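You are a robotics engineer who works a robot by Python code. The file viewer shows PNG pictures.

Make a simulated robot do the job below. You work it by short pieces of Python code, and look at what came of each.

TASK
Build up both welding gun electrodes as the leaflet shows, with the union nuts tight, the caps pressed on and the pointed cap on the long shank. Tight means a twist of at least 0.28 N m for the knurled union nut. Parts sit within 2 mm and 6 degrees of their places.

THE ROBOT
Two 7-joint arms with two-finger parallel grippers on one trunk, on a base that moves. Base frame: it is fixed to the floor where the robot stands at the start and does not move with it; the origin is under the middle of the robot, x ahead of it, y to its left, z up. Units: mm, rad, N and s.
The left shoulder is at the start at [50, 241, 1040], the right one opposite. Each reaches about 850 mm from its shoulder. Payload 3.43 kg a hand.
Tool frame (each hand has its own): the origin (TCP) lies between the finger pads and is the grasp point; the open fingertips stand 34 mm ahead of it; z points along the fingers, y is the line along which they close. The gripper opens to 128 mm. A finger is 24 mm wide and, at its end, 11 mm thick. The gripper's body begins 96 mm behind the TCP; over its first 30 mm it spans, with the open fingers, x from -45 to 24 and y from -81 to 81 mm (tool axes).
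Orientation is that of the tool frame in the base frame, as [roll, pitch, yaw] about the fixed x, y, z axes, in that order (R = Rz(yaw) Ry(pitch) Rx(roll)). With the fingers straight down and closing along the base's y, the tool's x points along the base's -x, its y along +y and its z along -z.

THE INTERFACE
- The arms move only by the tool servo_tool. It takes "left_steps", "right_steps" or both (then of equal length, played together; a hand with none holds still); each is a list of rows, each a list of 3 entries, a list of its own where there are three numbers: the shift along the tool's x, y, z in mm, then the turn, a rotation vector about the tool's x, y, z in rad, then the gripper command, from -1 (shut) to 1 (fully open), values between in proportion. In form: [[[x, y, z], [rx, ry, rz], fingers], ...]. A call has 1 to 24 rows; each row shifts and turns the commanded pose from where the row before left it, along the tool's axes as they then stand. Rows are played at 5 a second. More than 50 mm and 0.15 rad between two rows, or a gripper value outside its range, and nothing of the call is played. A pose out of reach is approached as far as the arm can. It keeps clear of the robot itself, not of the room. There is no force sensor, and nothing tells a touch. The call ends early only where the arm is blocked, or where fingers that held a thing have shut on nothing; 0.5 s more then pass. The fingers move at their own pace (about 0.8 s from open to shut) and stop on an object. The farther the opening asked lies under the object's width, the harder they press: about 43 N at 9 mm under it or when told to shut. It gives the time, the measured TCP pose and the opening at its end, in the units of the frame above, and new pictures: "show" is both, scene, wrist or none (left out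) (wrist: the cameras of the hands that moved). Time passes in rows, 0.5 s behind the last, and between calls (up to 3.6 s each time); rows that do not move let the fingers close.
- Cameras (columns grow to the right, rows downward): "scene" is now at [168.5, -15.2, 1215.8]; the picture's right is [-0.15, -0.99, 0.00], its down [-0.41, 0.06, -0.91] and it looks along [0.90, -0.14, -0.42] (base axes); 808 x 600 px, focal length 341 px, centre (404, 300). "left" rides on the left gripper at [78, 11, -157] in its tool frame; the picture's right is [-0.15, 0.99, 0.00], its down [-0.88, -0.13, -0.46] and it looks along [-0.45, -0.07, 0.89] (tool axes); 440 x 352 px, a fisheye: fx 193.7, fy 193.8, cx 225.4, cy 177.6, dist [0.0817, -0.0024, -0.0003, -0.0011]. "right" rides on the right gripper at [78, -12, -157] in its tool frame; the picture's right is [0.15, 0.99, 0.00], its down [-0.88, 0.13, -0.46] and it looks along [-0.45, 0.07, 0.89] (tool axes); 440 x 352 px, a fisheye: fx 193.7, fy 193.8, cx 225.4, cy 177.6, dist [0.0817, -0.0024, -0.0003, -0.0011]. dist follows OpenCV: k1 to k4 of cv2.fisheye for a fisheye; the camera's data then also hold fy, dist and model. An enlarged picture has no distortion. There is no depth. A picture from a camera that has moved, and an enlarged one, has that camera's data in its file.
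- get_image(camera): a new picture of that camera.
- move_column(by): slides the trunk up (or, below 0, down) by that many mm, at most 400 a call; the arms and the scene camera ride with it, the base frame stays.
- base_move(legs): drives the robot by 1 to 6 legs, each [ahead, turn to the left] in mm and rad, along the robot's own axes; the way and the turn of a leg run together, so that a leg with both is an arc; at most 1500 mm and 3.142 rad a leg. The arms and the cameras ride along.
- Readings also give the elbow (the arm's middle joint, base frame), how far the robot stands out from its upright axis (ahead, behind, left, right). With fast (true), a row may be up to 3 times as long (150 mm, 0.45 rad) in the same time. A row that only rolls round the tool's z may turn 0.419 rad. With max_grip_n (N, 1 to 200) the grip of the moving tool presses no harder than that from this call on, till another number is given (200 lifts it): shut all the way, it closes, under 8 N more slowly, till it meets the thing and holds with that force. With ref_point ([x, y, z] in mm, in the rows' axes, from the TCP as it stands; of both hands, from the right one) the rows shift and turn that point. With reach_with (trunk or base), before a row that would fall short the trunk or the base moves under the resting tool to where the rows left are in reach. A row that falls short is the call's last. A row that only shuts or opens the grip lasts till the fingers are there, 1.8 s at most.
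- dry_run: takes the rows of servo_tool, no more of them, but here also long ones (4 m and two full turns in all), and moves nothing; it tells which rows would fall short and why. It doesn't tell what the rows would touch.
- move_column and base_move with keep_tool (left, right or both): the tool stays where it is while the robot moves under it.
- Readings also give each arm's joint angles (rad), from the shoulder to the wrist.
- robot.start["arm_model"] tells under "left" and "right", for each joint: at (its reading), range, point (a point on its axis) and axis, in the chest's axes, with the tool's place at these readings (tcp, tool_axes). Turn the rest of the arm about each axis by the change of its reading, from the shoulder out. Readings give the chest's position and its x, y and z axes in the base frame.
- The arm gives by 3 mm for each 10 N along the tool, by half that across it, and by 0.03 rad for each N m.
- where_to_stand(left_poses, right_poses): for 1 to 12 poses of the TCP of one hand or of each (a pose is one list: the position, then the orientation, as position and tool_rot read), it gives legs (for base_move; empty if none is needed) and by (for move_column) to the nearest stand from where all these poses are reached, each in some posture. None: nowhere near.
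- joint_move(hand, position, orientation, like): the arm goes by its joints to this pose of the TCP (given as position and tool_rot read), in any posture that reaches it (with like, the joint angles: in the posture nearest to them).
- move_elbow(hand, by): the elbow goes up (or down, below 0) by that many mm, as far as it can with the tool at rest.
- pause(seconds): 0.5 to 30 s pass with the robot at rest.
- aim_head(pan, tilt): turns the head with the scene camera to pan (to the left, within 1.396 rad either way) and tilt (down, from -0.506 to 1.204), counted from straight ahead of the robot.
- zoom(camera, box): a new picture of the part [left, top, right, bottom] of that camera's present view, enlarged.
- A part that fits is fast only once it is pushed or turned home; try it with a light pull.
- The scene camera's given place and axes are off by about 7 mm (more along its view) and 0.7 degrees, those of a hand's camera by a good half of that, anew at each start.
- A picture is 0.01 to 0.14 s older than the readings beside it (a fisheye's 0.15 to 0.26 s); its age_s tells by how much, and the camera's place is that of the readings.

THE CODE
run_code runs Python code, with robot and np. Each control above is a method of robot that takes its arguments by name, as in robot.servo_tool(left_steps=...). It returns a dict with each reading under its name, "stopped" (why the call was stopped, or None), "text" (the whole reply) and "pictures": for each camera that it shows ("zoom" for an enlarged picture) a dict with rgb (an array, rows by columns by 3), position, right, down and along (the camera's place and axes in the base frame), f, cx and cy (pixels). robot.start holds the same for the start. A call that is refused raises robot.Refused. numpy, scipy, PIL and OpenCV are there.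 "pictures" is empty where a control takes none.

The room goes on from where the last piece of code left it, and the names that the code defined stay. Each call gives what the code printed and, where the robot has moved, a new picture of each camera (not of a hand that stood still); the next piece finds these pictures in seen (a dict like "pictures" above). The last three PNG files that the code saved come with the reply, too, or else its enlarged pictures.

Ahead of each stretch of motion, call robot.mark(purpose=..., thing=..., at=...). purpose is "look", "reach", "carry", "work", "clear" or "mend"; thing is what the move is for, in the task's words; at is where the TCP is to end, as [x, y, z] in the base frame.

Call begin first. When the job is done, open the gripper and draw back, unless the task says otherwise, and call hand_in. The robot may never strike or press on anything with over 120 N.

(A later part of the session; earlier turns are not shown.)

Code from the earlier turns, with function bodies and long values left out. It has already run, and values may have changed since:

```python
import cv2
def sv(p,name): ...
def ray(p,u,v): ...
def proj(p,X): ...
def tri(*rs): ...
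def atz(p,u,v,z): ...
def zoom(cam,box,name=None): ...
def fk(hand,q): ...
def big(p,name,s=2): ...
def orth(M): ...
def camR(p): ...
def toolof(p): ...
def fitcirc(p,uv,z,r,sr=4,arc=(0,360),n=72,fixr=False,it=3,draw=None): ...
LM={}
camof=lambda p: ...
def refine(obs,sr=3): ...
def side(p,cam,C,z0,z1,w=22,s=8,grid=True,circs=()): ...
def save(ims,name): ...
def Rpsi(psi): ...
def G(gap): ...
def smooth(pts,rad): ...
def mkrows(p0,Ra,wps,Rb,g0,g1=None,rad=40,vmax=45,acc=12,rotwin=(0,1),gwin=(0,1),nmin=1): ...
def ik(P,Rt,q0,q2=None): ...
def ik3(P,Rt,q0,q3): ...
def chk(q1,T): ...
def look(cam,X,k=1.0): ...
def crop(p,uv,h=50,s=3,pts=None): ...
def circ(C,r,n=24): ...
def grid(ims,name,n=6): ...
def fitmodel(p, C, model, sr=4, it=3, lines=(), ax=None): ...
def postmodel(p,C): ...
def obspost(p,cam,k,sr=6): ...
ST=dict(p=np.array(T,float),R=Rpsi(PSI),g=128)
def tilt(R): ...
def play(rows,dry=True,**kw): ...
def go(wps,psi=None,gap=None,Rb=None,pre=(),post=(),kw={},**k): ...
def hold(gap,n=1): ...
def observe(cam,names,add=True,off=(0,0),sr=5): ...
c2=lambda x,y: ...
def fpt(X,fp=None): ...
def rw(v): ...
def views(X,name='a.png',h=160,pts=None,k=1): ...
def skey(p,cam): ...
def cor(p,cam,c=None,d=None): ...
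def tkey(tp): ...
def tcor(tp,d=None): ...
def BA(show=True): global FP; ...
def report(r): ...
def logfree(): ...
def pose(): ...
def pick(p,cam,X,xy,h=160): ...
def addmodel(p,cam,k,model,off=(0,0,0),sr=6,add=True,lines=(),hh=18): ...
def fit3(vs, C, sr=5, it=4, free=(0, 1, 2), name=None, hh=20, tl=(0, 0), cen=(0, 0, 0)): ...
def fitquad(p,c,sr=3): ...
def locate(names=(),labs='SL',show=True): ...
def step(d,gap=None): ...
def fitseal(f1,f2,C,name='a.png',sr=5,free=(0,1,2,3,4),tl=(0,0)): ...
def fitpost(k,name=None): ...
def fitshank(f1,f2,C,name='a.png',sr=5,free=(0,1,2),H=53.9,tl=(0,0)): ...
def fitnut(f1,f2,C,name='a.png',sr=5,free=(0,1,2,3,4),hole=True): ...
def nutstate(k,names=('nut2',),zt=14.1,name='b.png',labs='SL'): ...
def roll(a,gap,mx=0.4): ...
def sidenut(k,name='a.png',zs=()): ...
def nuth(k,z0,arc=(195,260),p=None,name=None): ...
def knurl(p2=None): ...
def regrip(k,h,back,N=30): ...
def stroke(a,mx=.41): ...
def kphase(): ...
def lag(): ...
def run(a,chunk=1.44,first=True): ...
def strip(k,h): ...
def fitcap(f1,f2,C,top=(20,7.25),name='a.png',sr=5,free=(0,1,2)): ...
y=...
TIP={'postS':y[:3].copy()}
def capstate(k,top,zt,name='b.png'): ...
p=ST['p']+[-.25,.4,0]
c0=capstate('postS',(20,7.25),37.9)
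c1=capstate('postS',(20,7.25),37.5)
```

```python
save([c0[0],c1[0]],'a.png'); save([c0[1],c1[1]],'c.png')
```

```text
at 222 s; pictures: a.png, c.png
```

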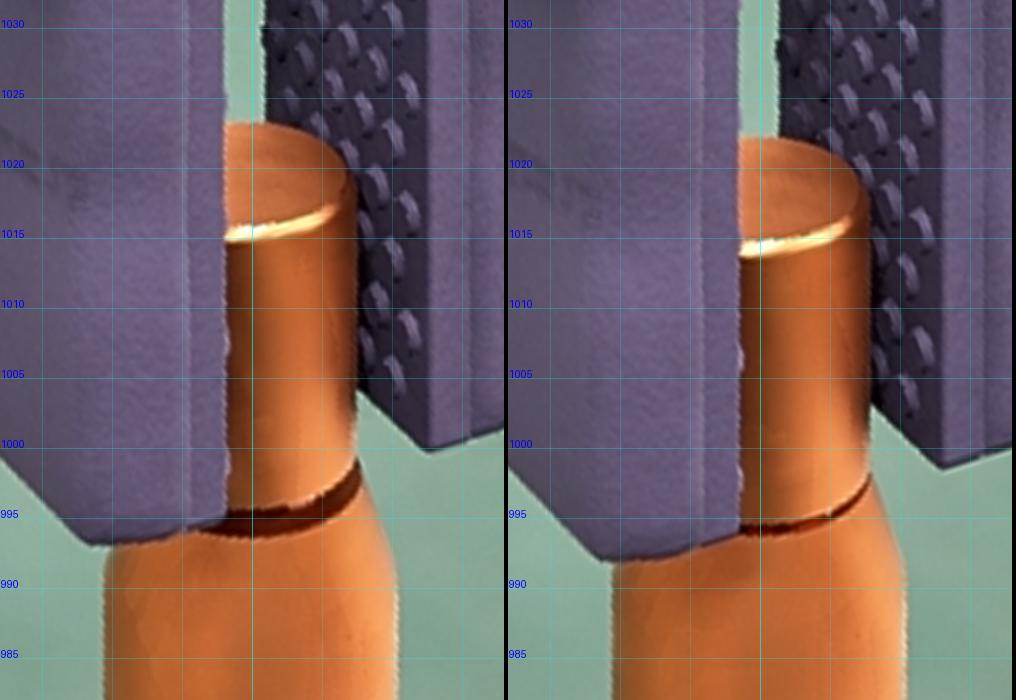

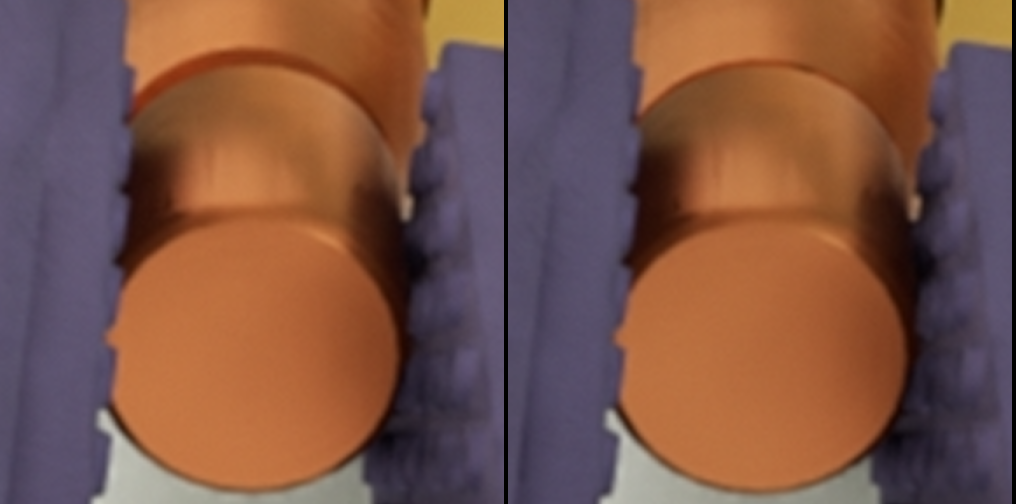

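```python
r=go([ST['p']+[0,0,-3.5]],vmax=3,acc=3,post=hold(0,2))
c2=capstate('postS',(20,7.25),37.3); t,R=pose()
r=go([np.r_[ST['p'][:2]+[.15,0],t[2]+1.5]],vmax=5,acc=3,post=hold(0,2))
c3=capstate('postS',(20,7.25),37.3)
save([c1[0],c2[0],c3[0]],'a.png'); save([c1[1],c2[1],c3[1]],'b.png')
```

```text
t 223.0 stopped: None | cmd [ 738.59 -514.14 1022.2 ] read [737.9, -514.0, 1033.2] err [-0.69  0.14 11.  ] cam-err [-1.7 -0.1 12. ] rot err [-6.6 -7.6 -2.1] gap 14.9 q [1.934, 1.419, -1.674, 1.55, -1.529, 1.824, -2.457] chest z 1169.9
located [ 738.21 -514.72 1034.32] true-cmd [-0.39 -0.58 12.12] n 8 rms 0.32 tilt [ 7.6 -6.7]
fit [ 738.64 -515.03  999.09] tilt mrad [0. 0.] +- [0.16 0.08 0.28] med px 0.69 used 0.96
in tool [-0.18 -0.   35.23] cap bottom rel shoulder [-0.25 -0.22  0.33]
t 224.5 stopped: None | cmd [ 738.74 -514.14 1035.82] read [738.1, -514.3, 1033.2] err [-0.64 -0.16 -2.62] cam-err [ 0.  -0.1 -1.1] rot err [-1.5  0.5  2.3] gap 14.9 q [1.934, 1.419, -1.667, 1.546, -1.522, 1.834, -2.459] chest z 1170.6
located [ 738.5  -514.66 1034.23] true-cmd [-0.25 -0.52 -1.58] n 8 rms 0.64 tilt [-0.5 -1.5]
fit [ 738.89 -514.86  998.95] tilt mrad [0. 0.] +- [0.18 0.08 0.33] med px 0.6 used 0.92
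in tool [-0.44  0.03 35.29] cap bottom rel shoulder [-0.   -0.05  0.19]
at 225 s; pictures: scene, a.png, b.png
```

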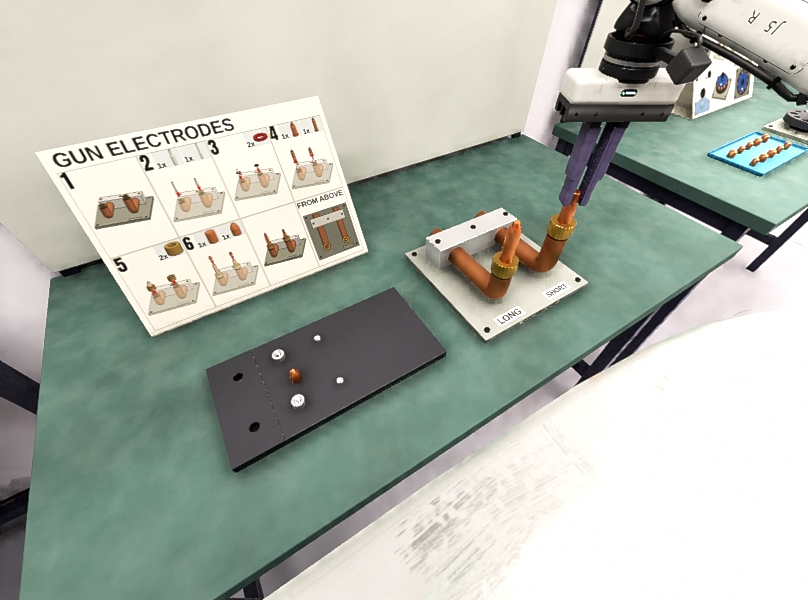

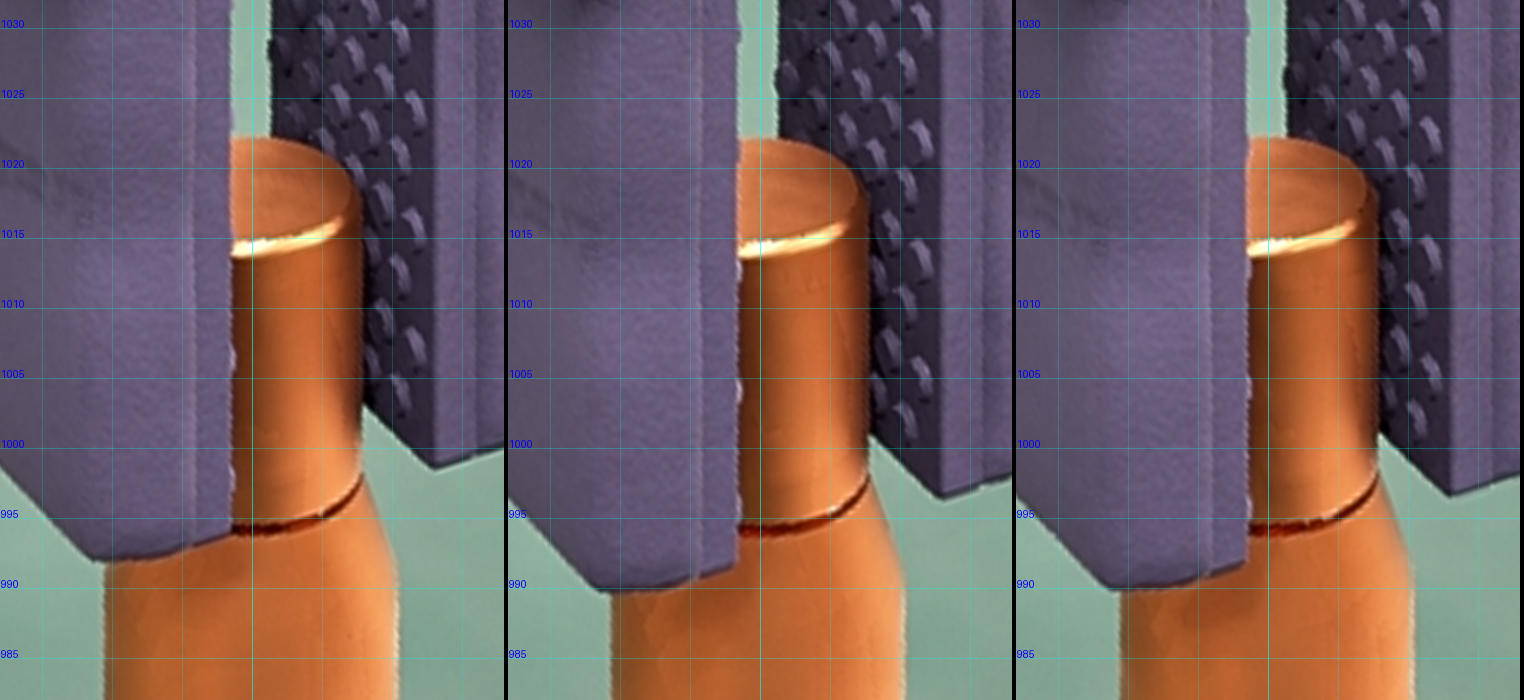

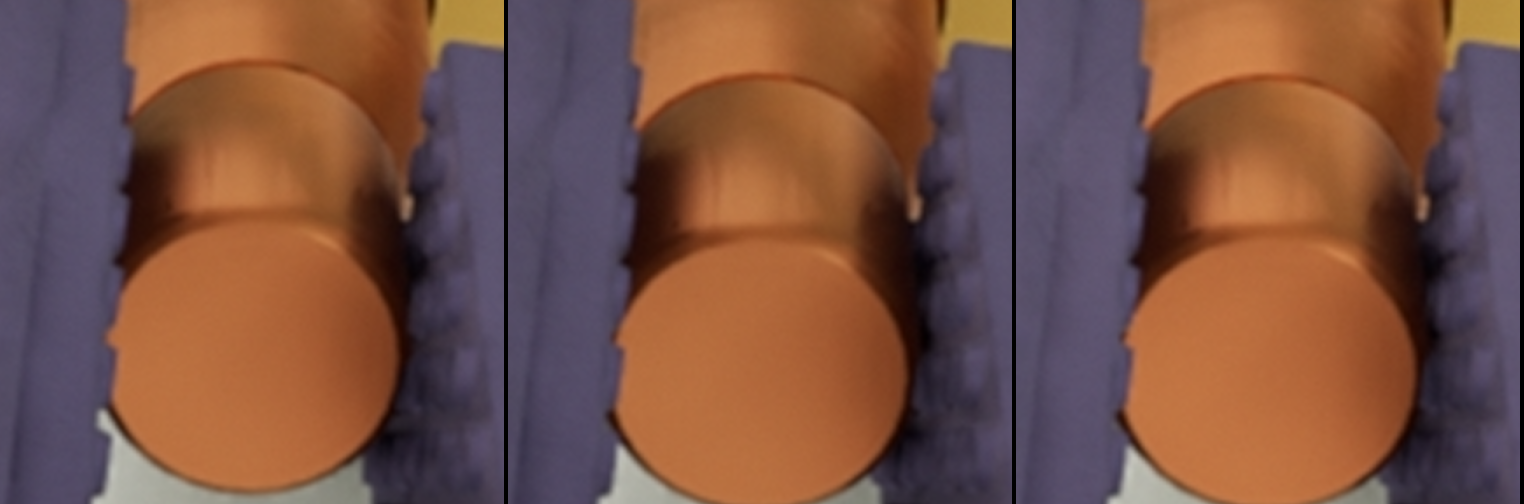

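```python
r=play(step([0,0,1.0])+hold(0,2),dry=False)
c4=capstate('postS',(20,7.25),35.3)
save([c2[0],c3[0],c4[0]],'b.png')
```

```text
t 225.2 stopped: None | cmd [ 738.74 -514.14 1036.82] read [738.1, -514.2, 1033.2] err [-0.64 -0.06 -3.62] cam-err [ 0.2 -0.1 -2.1] rot err [-2.   1.5  1.7] gap 14.9 q [1.932, 1.417, -1.667, 1.546, -1.524, 1.836, -2.457] chest z 1170.7
located [ 738.54 -514.56 1034.3 ] true-cmd [-0.2  -0.41 -2.52] n 8 rms 0.6 tilt [-1.5 -1.9]
fit [ 738.84 -514.76  999.09] tilt mrad [0. 0.] +- [0.18 0.08 0.29] med px 0.68 used 0.91
in tool [-0.37  0.01 35.22] cap bottom rel shoulder [-0.06  0.05  0.32]
at 225 s; pictures: scene, b.png
```

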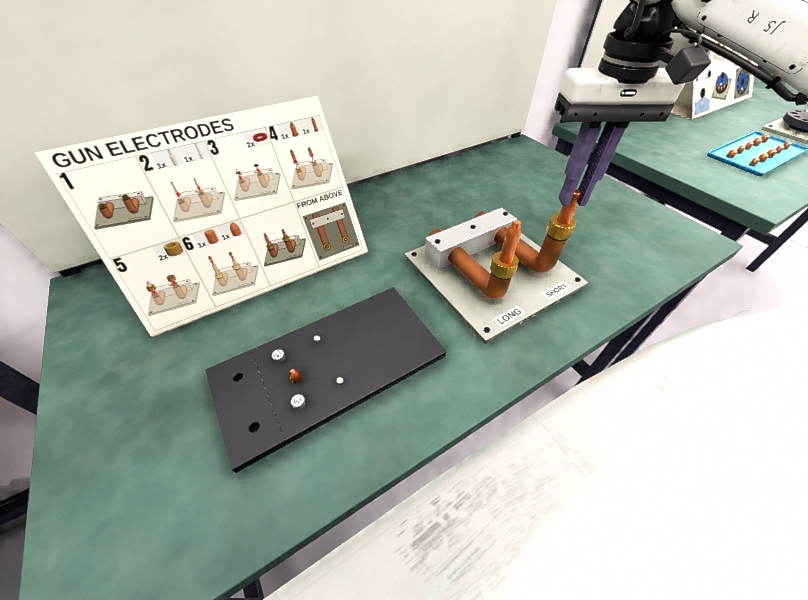

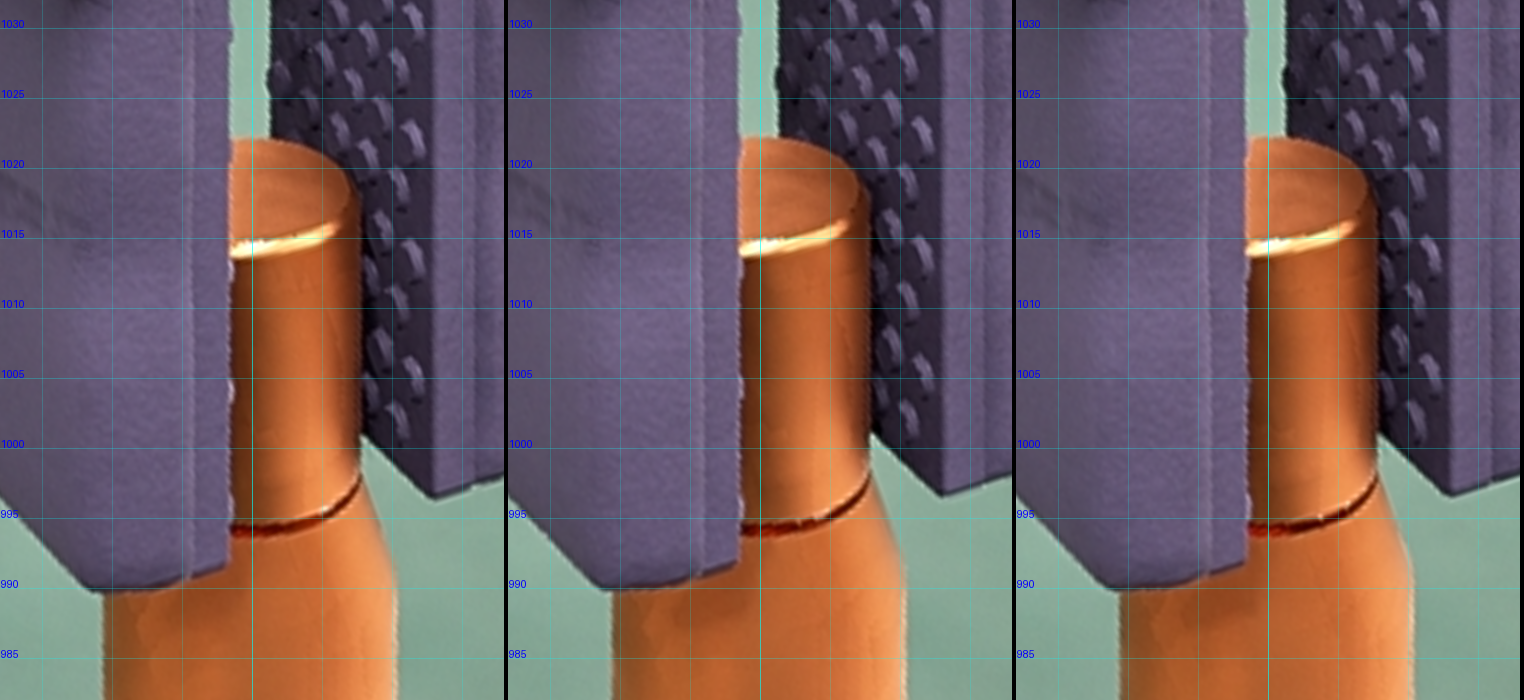

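```python
robot.mark(purpose='clear',thing='flat cap',at=(ST['p']+[0,0,40]).tolist())
r=play(step([0,0,-2.5])+hold(32,1),dry=False)
tgt=np.r_[LM['capP'][:2]-[0.5,0.8],871.8]; p=ST['p']
robot.mark(purpose='reach',thing='pointed cap',at=tgt.tolist())
r=go([[p[0],p[1],1108],[tgt[0],tgt[1],995],tgt],psi=0.0,rad=[45,85],rotwin=(0.1,0.85),post=hold(32,2))
t,R=locate(['capP'],labs='')
f1,f2=views(t+R@[0,0,28],pts=[t+R@fpt([1,s,32]) for s in (1,-1)]+list(circ(LM['capP'],2.6))+list(circ(np.r_[LM['capP'][:2],834.6],8)),h=140,name='b.png')
print('part in tool',R.T@(LM['capP']-t),'world',LM['capP']-t)
save([side(look('scene',TIP['postS']),'scene',TIP['postS'],982,1032,w=18,s=14)],'a.png')
```

```text
t 226.5 stopped: None | cmd [ 738.74 -514.14 1034.32] read [737.6, -513.6, 1032.8] err [-1.14  0.54 -1.52] cam-err [-0.8 -0.7 -0.2] rot err [-1.5  2.  -0.3] gap 32.0 q [1.93, 1.419, -1.667, 1.548, -1.522, 1.834, -2.457] chest z 1170.7
t 231.2 stopped: None | cmd [701.11 -30.66 871.8 ] read [699.8, -31.4, 873.2] err [-1.31 -0.74  1.4 ] cam-err [ 0.4 -1.7  1.2] rot err [ 1.   1.2 -2.2] gap 32.0 q [1.623, 0.328, -1.827, 1.672, -1.545, 1.326, -1.655] chest z 1169.8
located [698.84 -31.43 872.67] true-cmd [-2.27 -0.77  0.87] n 2 rms 0.0 tilt [-1.2  1. ]
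part in tool [-2.783  1.558 13.813] world [  2.769   1.566 -13.815]
at 231 s; pictures: scene, right, b.png, a.png
```

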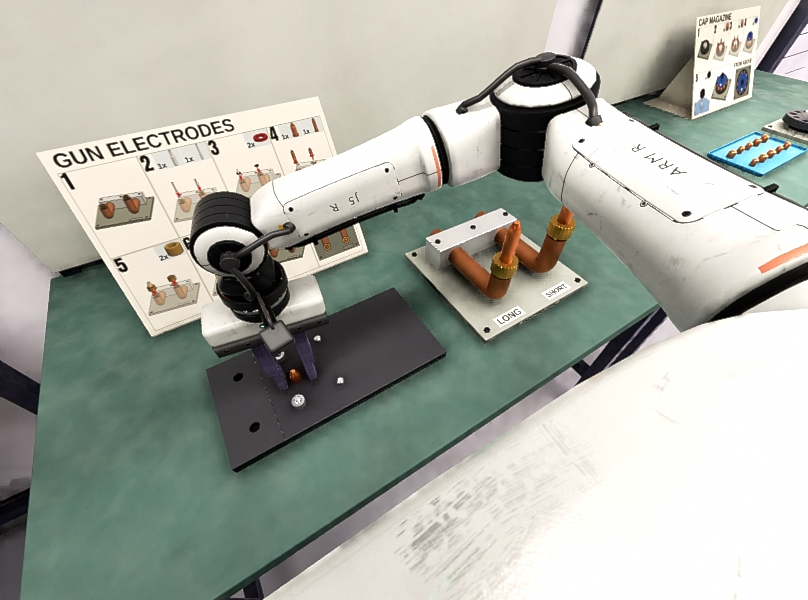

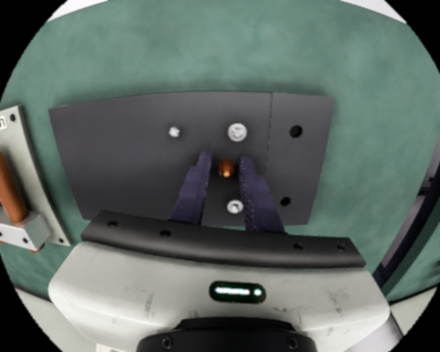

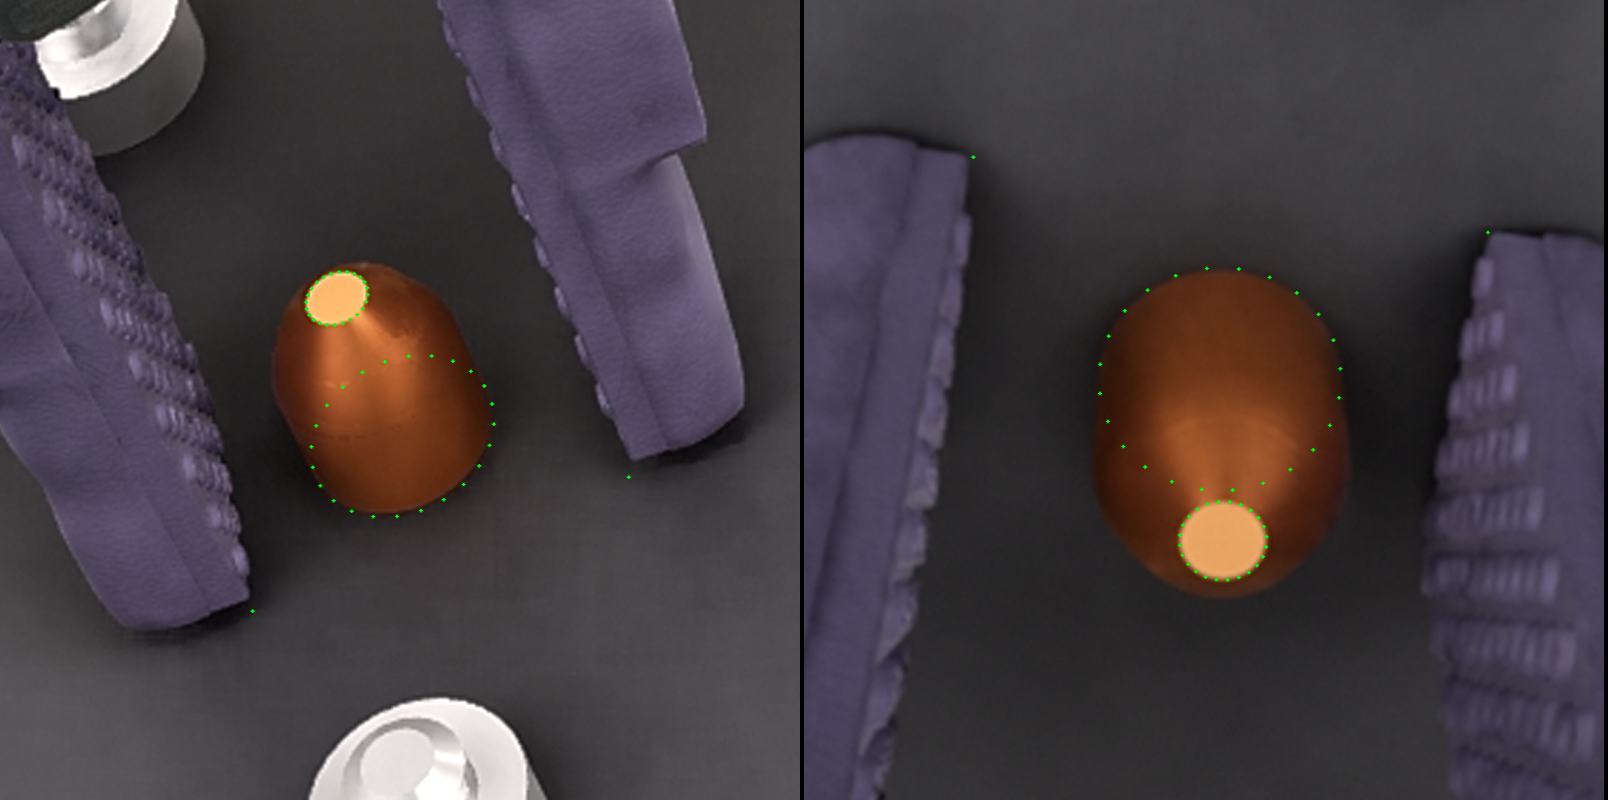

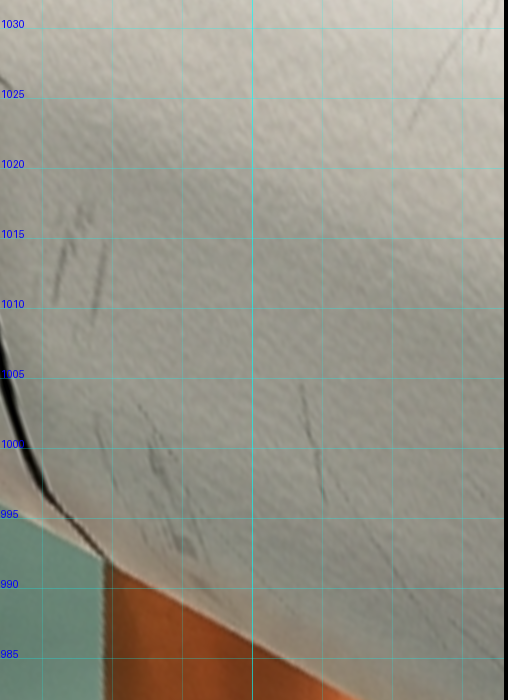

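```python
r=play(step([1.8,1.4,-.6])+hold(0,1),dry=False,max_grip_n=200)
assert 12<r['right_finger_gap']<18
tgt=np.r_[LM['postL'][:2]+[-.3,.3],1052]; p=ST['p']
robot.mark(purpose='carry',thing='pointed cap',at=[721.3,-395.6,1037])
r=go([[p[0],p[1],1040],[tgt[0],tgt[1],1097],tgt],psi=-0.3,rad=[130,36],rotwin=(0.1,0.85),post=hold(0,2))
t,R=locate([]); 
f1,f2=views(t+R@[0,0,42],name='b.png',pts=list(circ(LM['postL']+[0,0,87.8],4.65)),h=130)
x=fitcap(f1,f2,t+R@[-.3,0,37.3],top=(24,2.6),sr=6)
print('in tool',R.T@(x[:3]-t),'d',LM['postL']+[0,0,87.8]-x[:3])
y=fit3([(f1,'scene',[(0,4.65,60,300)],[(10.5,-35,-18,1),(10.5,-35,-18,-1)]),(f2,'right',[(-8.4,8,140,220)],[])],LM['postL']+[0,0.3,87.8],sr=4); print('tip-cap',y[:3]-x[:3])
save([side(look(c,TIP['postS']),c,TIP['postS'],982,1032,w=18,s=14) for c in ('scene','right')],'c.png')
```

```text
t 232.3 stopped: None | cmd [702.91 -29.26 871.2 ] read [702.2, -29.0, 873.2] err [-0.71  0.26  2.  ] cam-err [-0.6 -0.3  1.3] rot err [ 0.8 -1.3 -2.1] gap 14.8 q [1.62, 0.321, -1.827, 1.66, -1.543, 1.326, -1.66] chest z 1169.8
t 236.0 stopped: None | cmd [ 721.19 -395.58 1052.  ] read [720.8, -394.9, 1052.6] err [-0.39  0.68  0.6 ] cam-err [-0.7 -0.7  2.3] rot err [0.5 0.2 0.6] gap 14.8 q [1.988, 1.306, -1.682, 1.813, -1.389, 1.827, -2.166] chest z 1170.0
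located [ 720.69 -395.67 1053.1 ] true-cmd [-0.5  -0.09  1.1 ] n 8 rms 0.42 tilt [-0.2  0.6]
fit [ 720.36 -395.55 1016.4 ] tilt mrad [0. 0.] +- [0.17 0.07 0.35] med px 0.51 used 0.94
in tool [ 0.338 -0.008 36.703] d [ 1.131 -0.325 -9.7  ]
fit [ 721.   -395.11 1006.84] tilt mrad [0. 0.] +- [0.1  0.13 0.16] med px 0.13 used 0.96
tip-cap [ 0.64   0.441 -9.563]
at 236 s; pictures: scene, right, b.png, a.png, c.png
```

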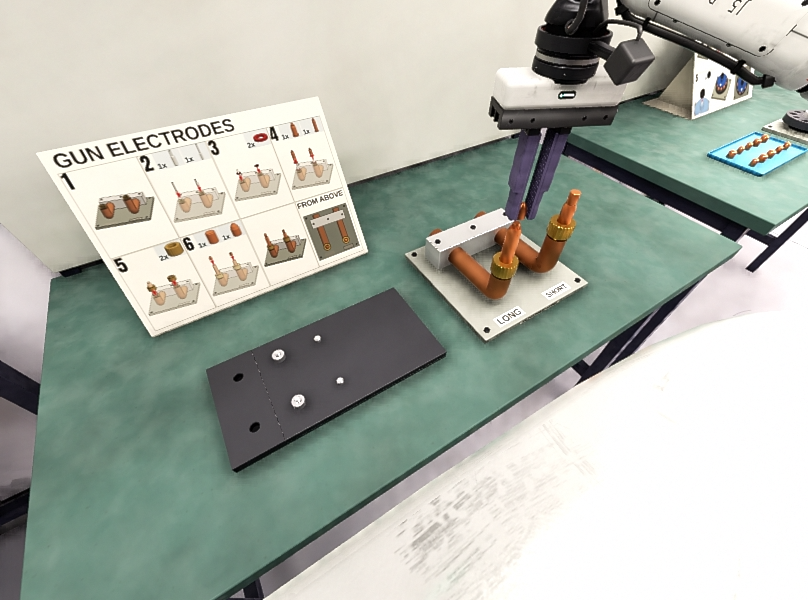

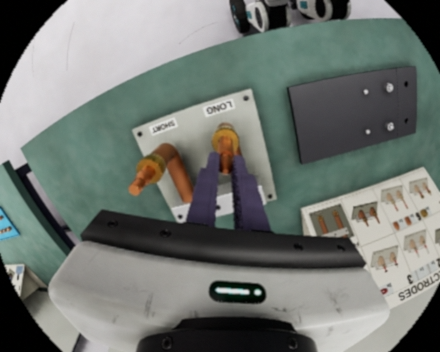

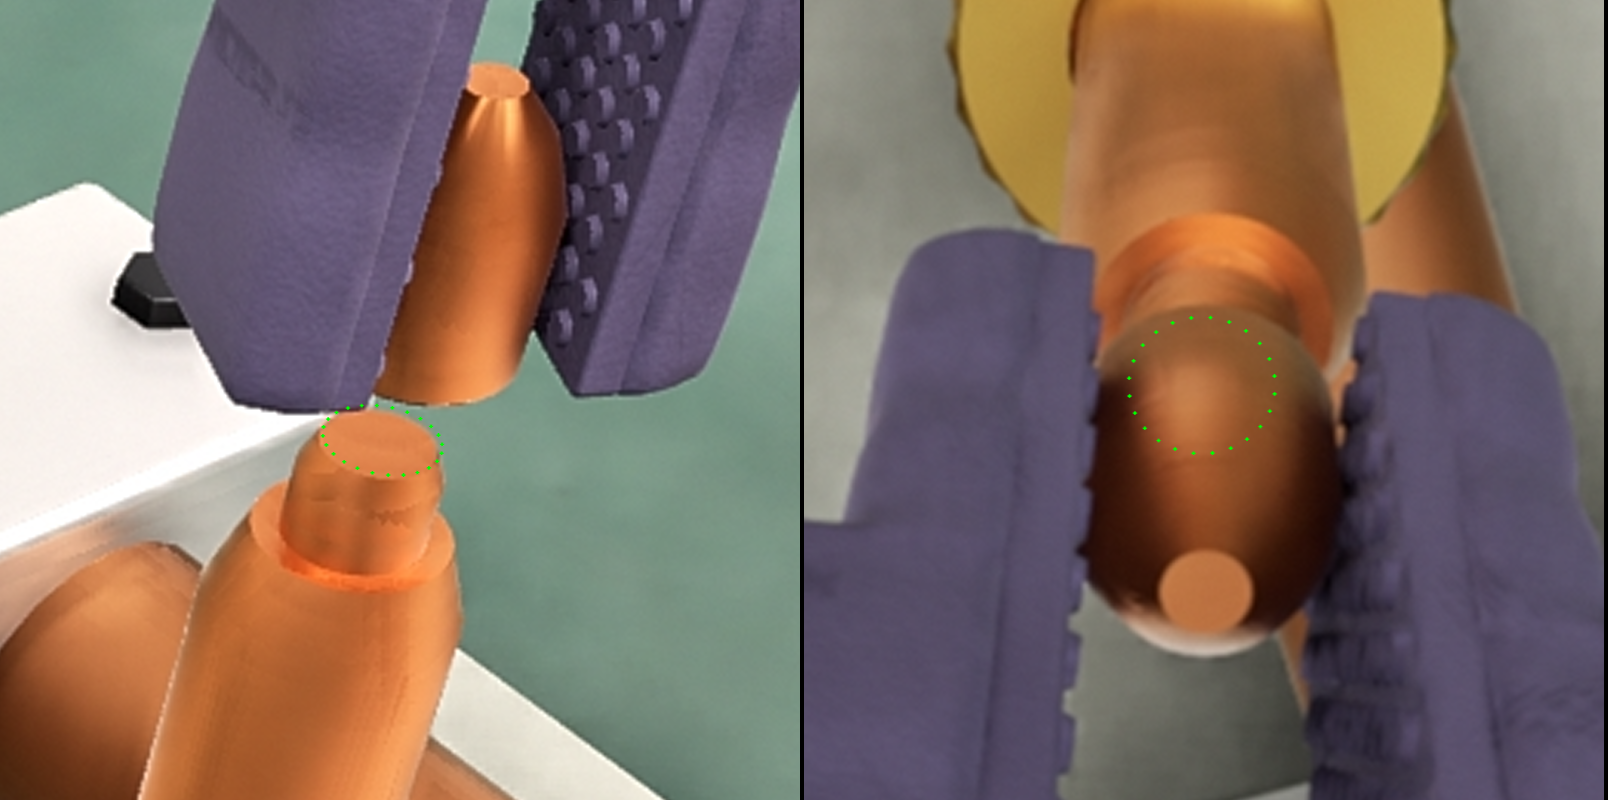

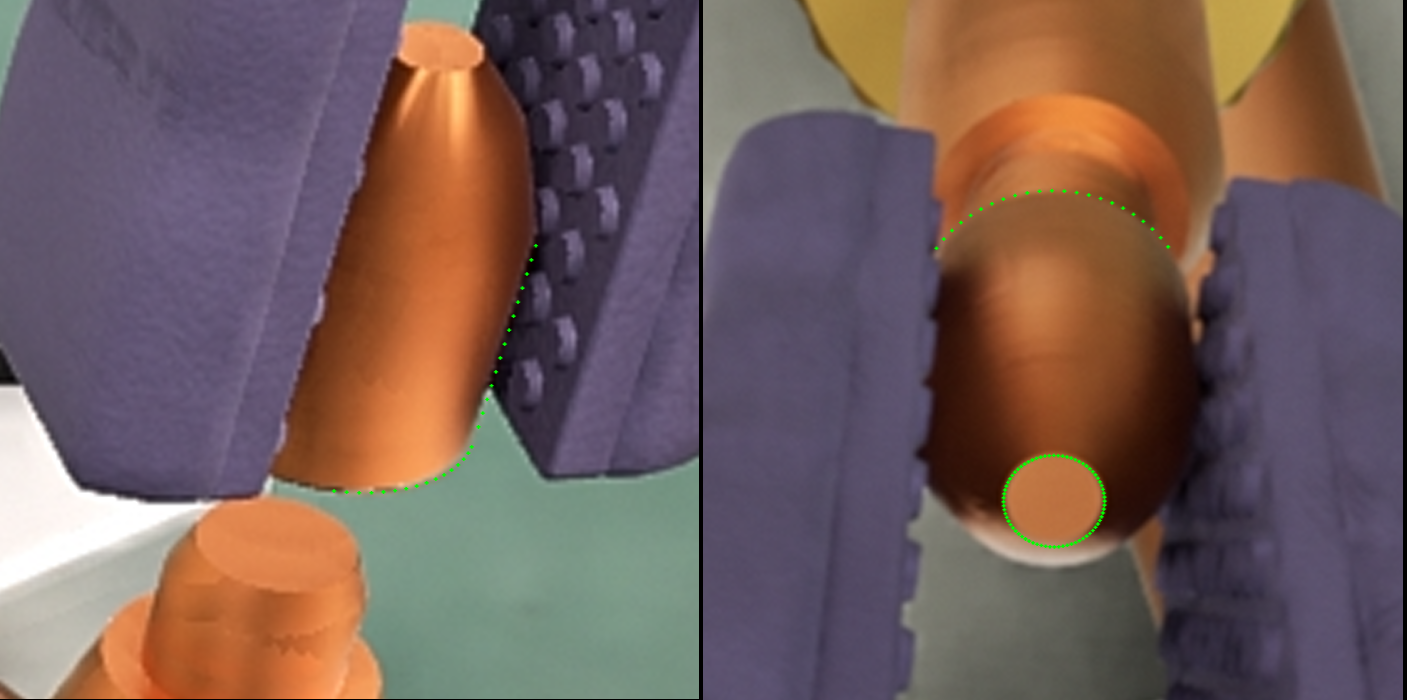

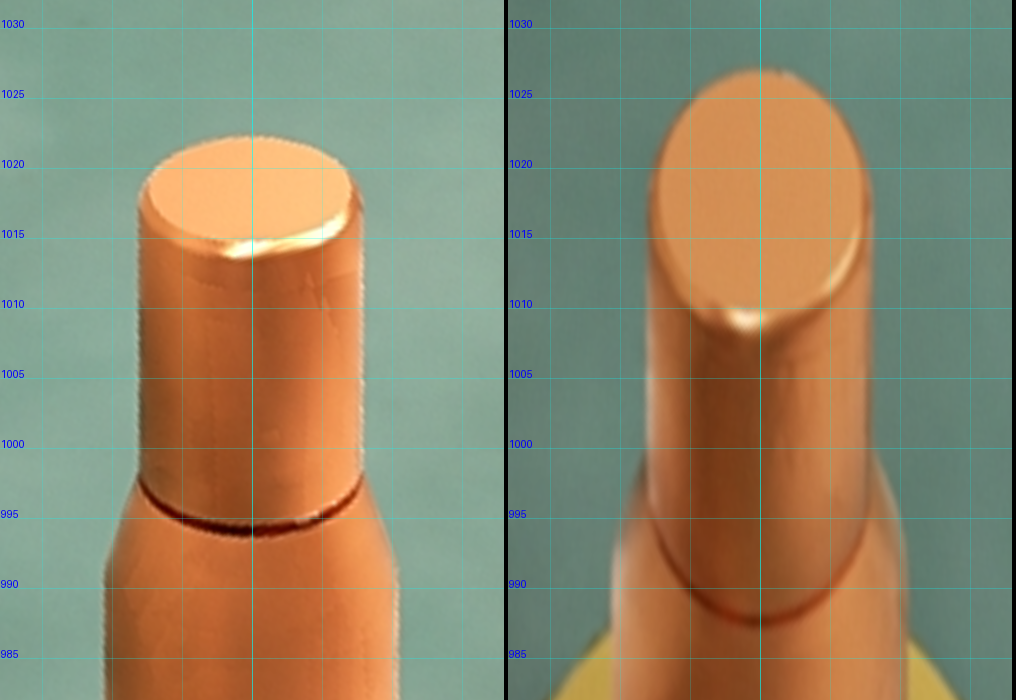

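```python
TIP['postL']=y[:3].copy()
def gapof(k):
    p=look('scene',TIP[k]); im=side(p,'scene',TIP[k],988,1000,w=6,s=20,grid=False).astype(float)[:,130:170].mean((1,2))
    j=im.argmin(); lo=im[j]; a=j;b=j
    up=np.median(im[max(0,j-60):max(1,j-35)]); dn=np.median(im[j+35:j+60])
    while a>0 and im[a]<(lo+up)/2:a-=1
    while b<len(im)-1 and im[b]<(lo+dn)/2:b+=1
    return round((b-a)/20,2)
print('flat gap',gapof('postS'))
p=ST['p']+[.55,.5,0]
r=go([p-[0,0,2],p-[0,0,17.3]],rad=1,vmax=3.5,acc=3,post=hold(0,2))
cs=[capstate('postL',(24,2.6),36.8)]; g_=gapof('postL'); print('gap',g_)
t,R=pose(); assert t[2]-ST['p'][2]<3.5
robot.mark(purpose='work',thing='pointed cap',at=[721.2,-395.1,1035.8])
for i in range(4):
    r=play(step([0,0,-2.3])+hold(0,1),dry=False); cs.append(capstate('postL',(24,2.6),36.8)); print('   GAP',gapof('postL'))
save([cv2.resize(c[0],None,fx=.7,fy=.7,interpolation=cv2.INTER_AREA) for c in cs],'a.png')
```

```text
flat gap 0.85
t 237.7 stopped: None | cmd [ 721.74 -395.08 1034.7 ] read [721.3, -394.0, 1036.0] err [-0.44  1.08  1.3 ] cam-err [ 0.5 -1.2  2.2] rot err [ 1.7 -0.4 -2.6] gap 14.8 q [1.955, 1.318, -1.693, 1.831, -1.41, 1.787, -2.166] chest z 1170.0
located [ 721.4  -395.74 1036.75] true-cmd [-0.35 -0.66  2.05] n 8 rms 0.44 tilt [0.4 1.7]
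fit [ 720.97 -395.56 1000.11] tilt mrad [0. 0.] +- [0.14 0.06 0.28] med px 0.4 used 0.94
in tool [ 0.45 -0.02 36.63] cap bottom rel shoulder [-0.03 -0.45  1.28]
gap 1.95
t 238.2 stopped: None | cmd [ 721.74 -395.08 1032.4 ] read [721.3, -394.0, 1035.9] err [-0.44  1.08  3.5 ] cam-err [ 0.3 -1.1  4.4] rot err [ 0.6 -2.1 -2.5] gap 14.8 q [1.953, 1.318, -1.693, 1.831, -1.412, 1.785, -2.166] chest z 1170.1
located [ 721.1  -395.62 1036.49] true-cmd [-0.64 -0.54  4.09] n 8 rms 0.39 tilt [2.1 0.6]
fit [ 720.38 -395.42 1000.52] tilt mrad [0. 0.] +- [0.16 0.06 0.31] med px 0.52 used 0.94
in tool [ 0.81 -0.07 35.97] cap bottom rel shoulder [-0.62 -0.31  1.68]
   GAP 1.8
t 238.7 stopped: None | cmd [ 721.74 -395.08 1030.1 ] read [723.3, -395.1, 1035.6] err [ 1.56 -0.02  5.5 ] cam-err [ 0.1 -1.5  6. ] rot err [ 1.2 -3.  -1.3] gap 14.8 q [1.951, 1.319, -1.691, 1.833, -1.414, 1.784, -2.166] chest z 1171.3
located [ 721.11 -395.72 1036.71] true-cmd [-0.63 -0.65  6.61] n 8 rms 0.33 tilt [2.9 1.2]
fit [ 721.38 -395.64  998.61] tilt mrad [0. 0.] +- [0.15 0.05 0.31] med px 0.28 used 0.95
in tool [-0.15  0.08 38.1 ] cap bottom rel shoulder [ 0.38 -0.53 -0.23]
   GAP 0.75
t 239.2 stopped: None | cmd [ 721.74 -395.08 1027.8 ] read [723.3, -395.1, 1035.7] err [ 1.56 -0.02  7.9 ] cam-err [ 0.1 -1.5  8.3] rot err [ 0.8 -4.  -1.6] gap 14.8 q [1.95, 1.319, -1.691, 1.831, -1.415, 1.782, -2.166] chest z 1171.3
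located [ 721.16 -395.56 1035.76] true-cmd [-0.58 -0.48  7.96] n 8 rms 0.3 tilt [4.  0.8]
fit [ 720.83 -395.41  999.08] tilt mrad [0. 0.] +- [0.19 0.06 0.39] med px 0.45 used 0.96
in tool [ 0.49 -0.03 36.68] cap bottom rel shoulder [-0.17 -0.3   0.24]
   GAP 0.65
t 239.7 stopped: None | cmd [ 721.74 -395.08 1025.5 ] read [723.3, -395.0, 1035.6] err [ 1.56  0.08 10.1 ] cam-err [-0.3 -1.1 10. ] rot err [-1.3 -2.4 -0.9] gap 14.8 q [1.948, 1.316, -1.691, 1.831, -1.417, 1.782, -2.164] chest z 1169.8
located [ 721.58 -395.12 1035.44] true-cmd [-0.17 -0.04  9.94] n 8 rms 0.38 tilt [ 2.4 -1.2]
fit [ 720.98 -394.99  999.24] tilt mrad [0. 0.] +- [0.12 0.06 0.25] med px 0.31 used 0.95
in tool [ 0.7  -0.04 36.19] cap bottom rel shoulder [-0.02  0.12  0.41]
   GAP 0.7
at 240 s; pictures: scene, right, b.png, a.png
```

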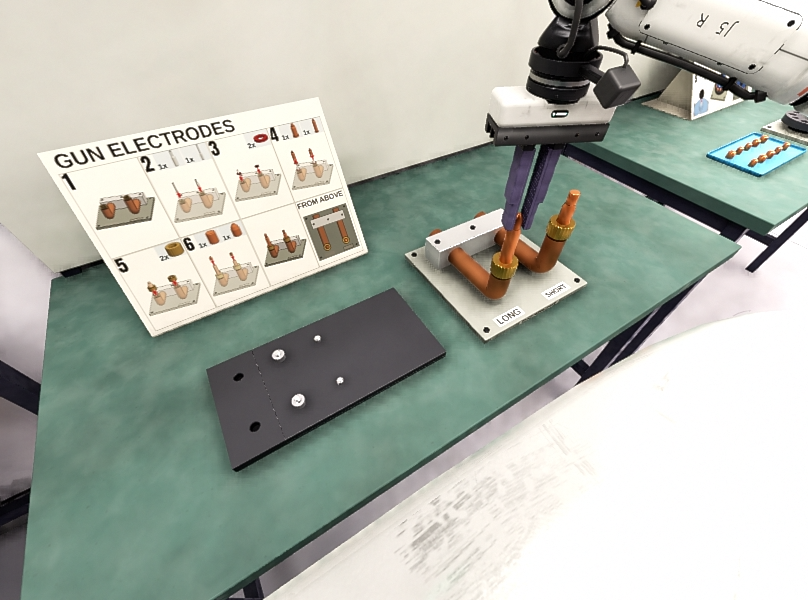

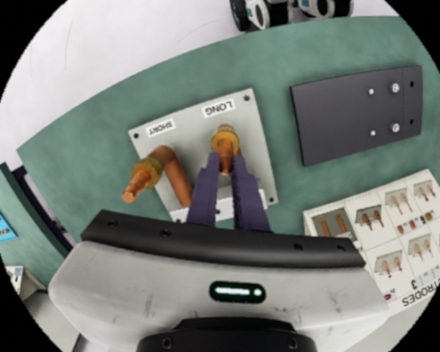

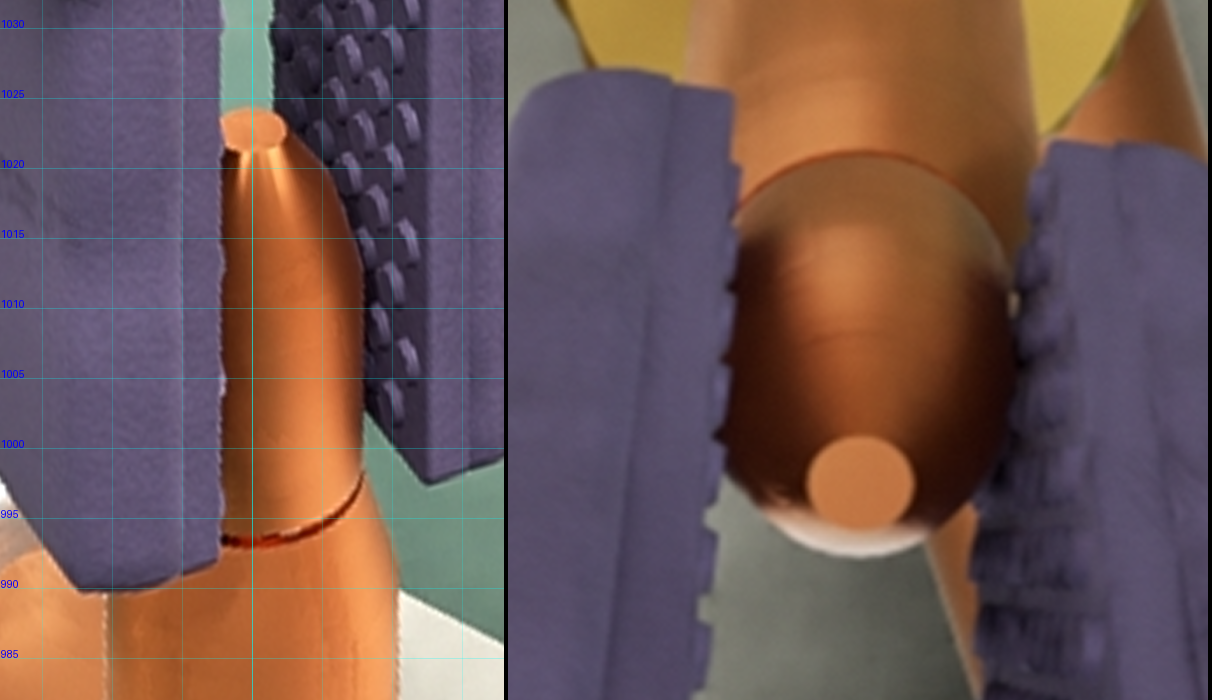

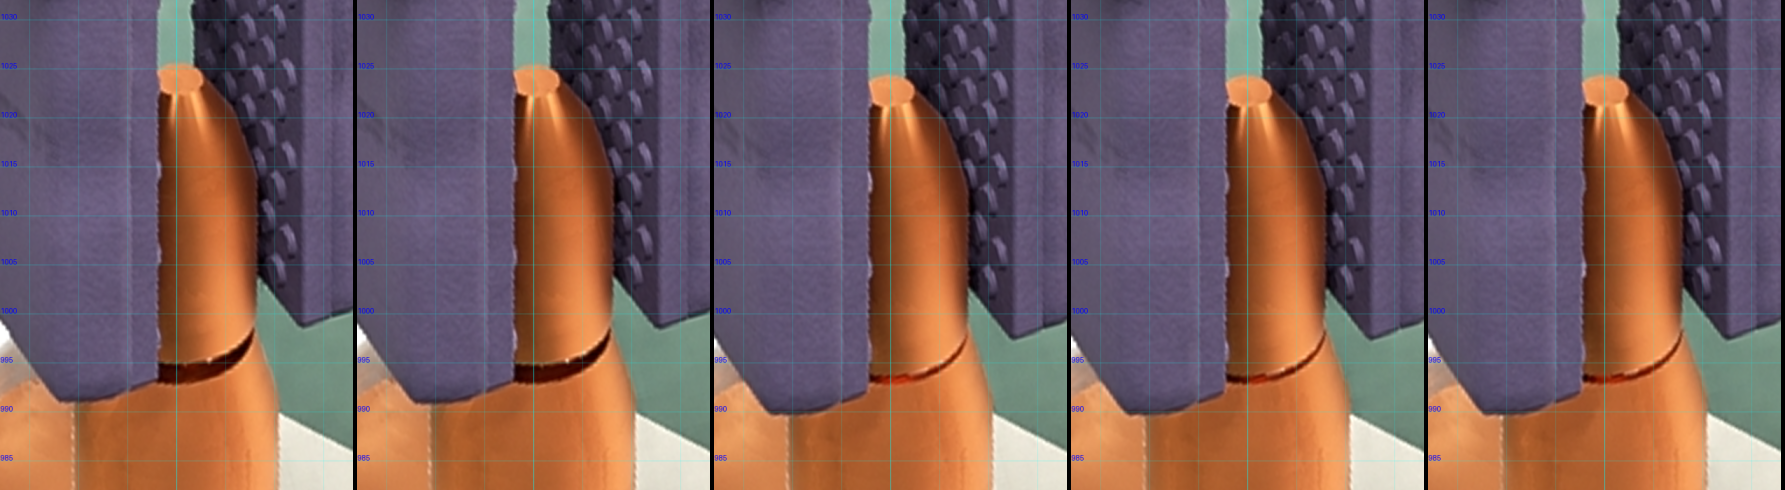

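```python
r=go([np.r_[ST['p'][:2],1037.6]],vmax=5,acc=3,post=hold(0,2))
c=capstate('postL',(24,2.6),36.5); print('GAP',gapof('postL')); save([cs[-1][0],c[0]],'b.png')
```

```text
t 241.0 stopped: None | cmd [ 721.74 -395.08 1037.6 ] read [723.4, -395.2, 1035.6] err [ 1.66 -0.12 -2.  ] cam-err [ 0.3 -0.2 -2.2] rot err [ 3.2  2.  -0. ] gap 14.8 q [1.948, 1.319, -1.686, 1.833, -1.412, 1.789, -2.164] chest z 1170.1
located [ 721.68 -395.76 1035.83] true-cmd [-0.06 -0.68 -1.77] n 8 rms 0.38 tilt [-2.   3.2]
fit [ 721.44 -395.6   998.69] tilt mrad [0. 0.] +- [0.13 0.06 0.26] med px 0.3 used 0.96
in tool [ 0.17 -0.02 37.14] cap bottom rel shoulder [ 0.44 -0.49 -0.15]
GAP 0.85
at 241 s; pictures: scene, b.png
```

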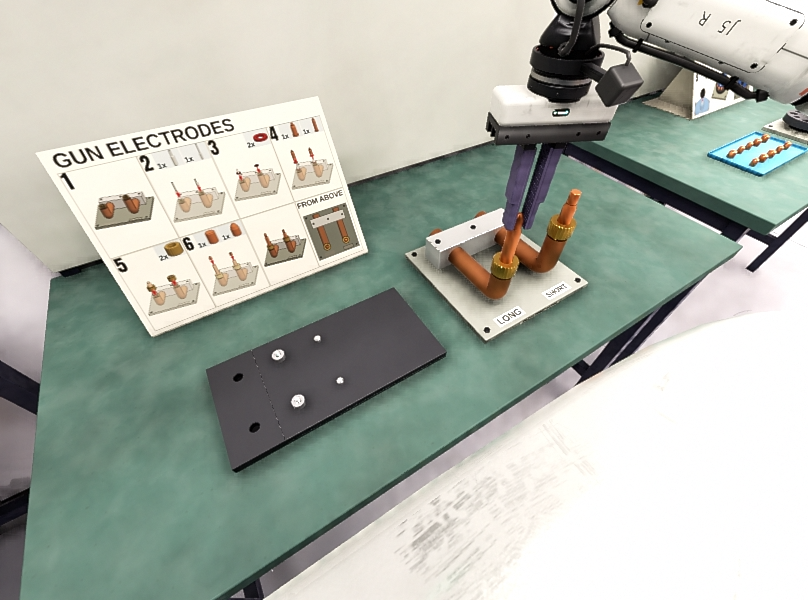

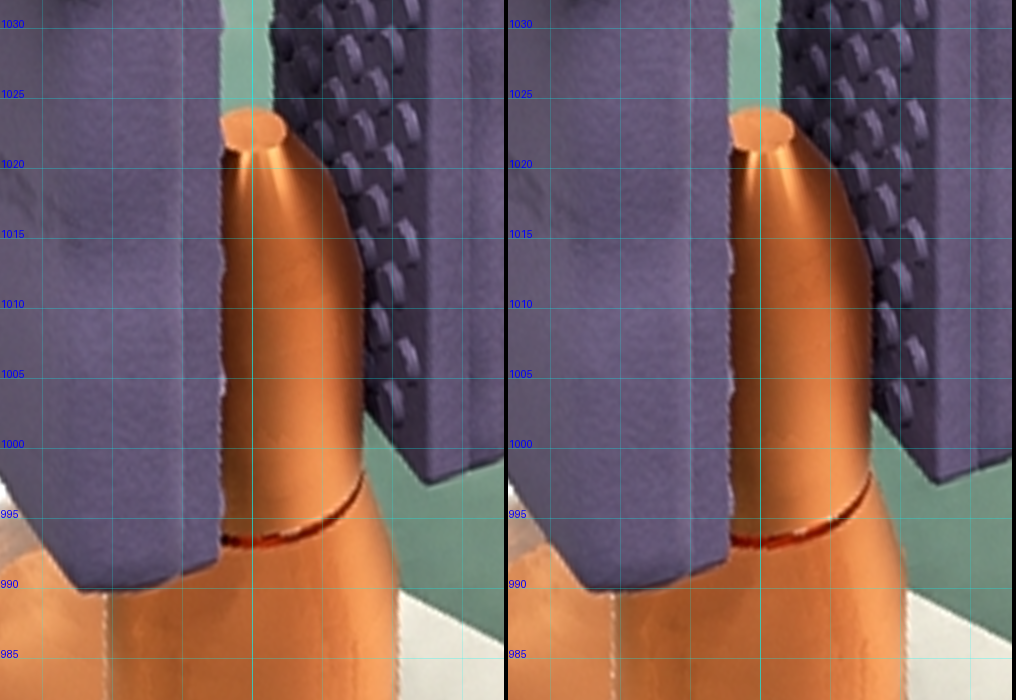

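```python
end=[640,-390,1150]
robot.mark(purpose='clear',thing='pointed cap',at=end)
r=play(step([0,0,-2])+hold(60,1),dry=False); p=ST['p']
r=go([[p[0],p[1],1115],end],gap=128,gwin=(0.35,0.9),rad=40,post=hold(128,2))
ims=[]
for k,H,rr in (('postL',24,2.6),('postS',20,7.25)):
    f1=look('scene',LM[k]+[0,0,45]); f2=look('right',LM[k]+[0,0,45])
    ims.append(side(f1,'scene',LM[k],885,1032,w=26,s=6))
    print(k,'nut top',round(nuth(k,15.1,arc=(110,250)),2),'cap seam',gapof(k))
save(ims,'a.png'); zoom('scene',[400,170,630,345],'b.png')
# tray and fixture against their first positions
s=look('scene',np.mean([LM['labL%d'%i] for i in range(4)],0)); X=np.array([LM['labL%d'%i] for i in range(4)]); u=proj(cor(s,'scene'),X); print('label shift px',(fitquad(s,u)-u).round(1))
```

```text
t 242.1 stopped: None | cmd [ 721.74 -395.08 1035.6 ] read [722.3, -394.5, 1037.3] err [0.56 0.58 1.7 ] cam-err [ 0.4 -0.6  1.1] rot err [ 1.5 -1.3 -1. ] gap 60.0 q [1.95, 1.318, -1.682, 1.831, -1.412, 1.789, -2.164] chest z 1170.2
t 244.2 stopped: None | cmd [ 640. -390. 1150.] read [640.0, -390.0, 1151.2] err [0.  0.  1.2] cam-err [-0.5  0.3 -0.4] rot err [3.7 1.5 1.2] gap 127.5 q [2.688, 1.319, -2.087, 1.937, -1.108, 2.009, -2.039] chest z 1169.8
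fit [ 721.49 -395.88  933.96] tilt mrad [0. 0.] +- [0.2] med px 0.4 used 0.97
postL nut top 15.06 cap seam 0.8
fit [ 739.24 -514.54  964.05] tilt mrad [0. 0.] +- [0.16] med px 0.4 used 1.0
postS nut top 14.88 cap seam 0.8
label shift px [[-0.2  0.1]
 [-0.1  0. ]
 [ 0.1  0.2]
 [ 0.4 -0.3]]
at 244 s; pictures: scene, right, a.png, b.png
```

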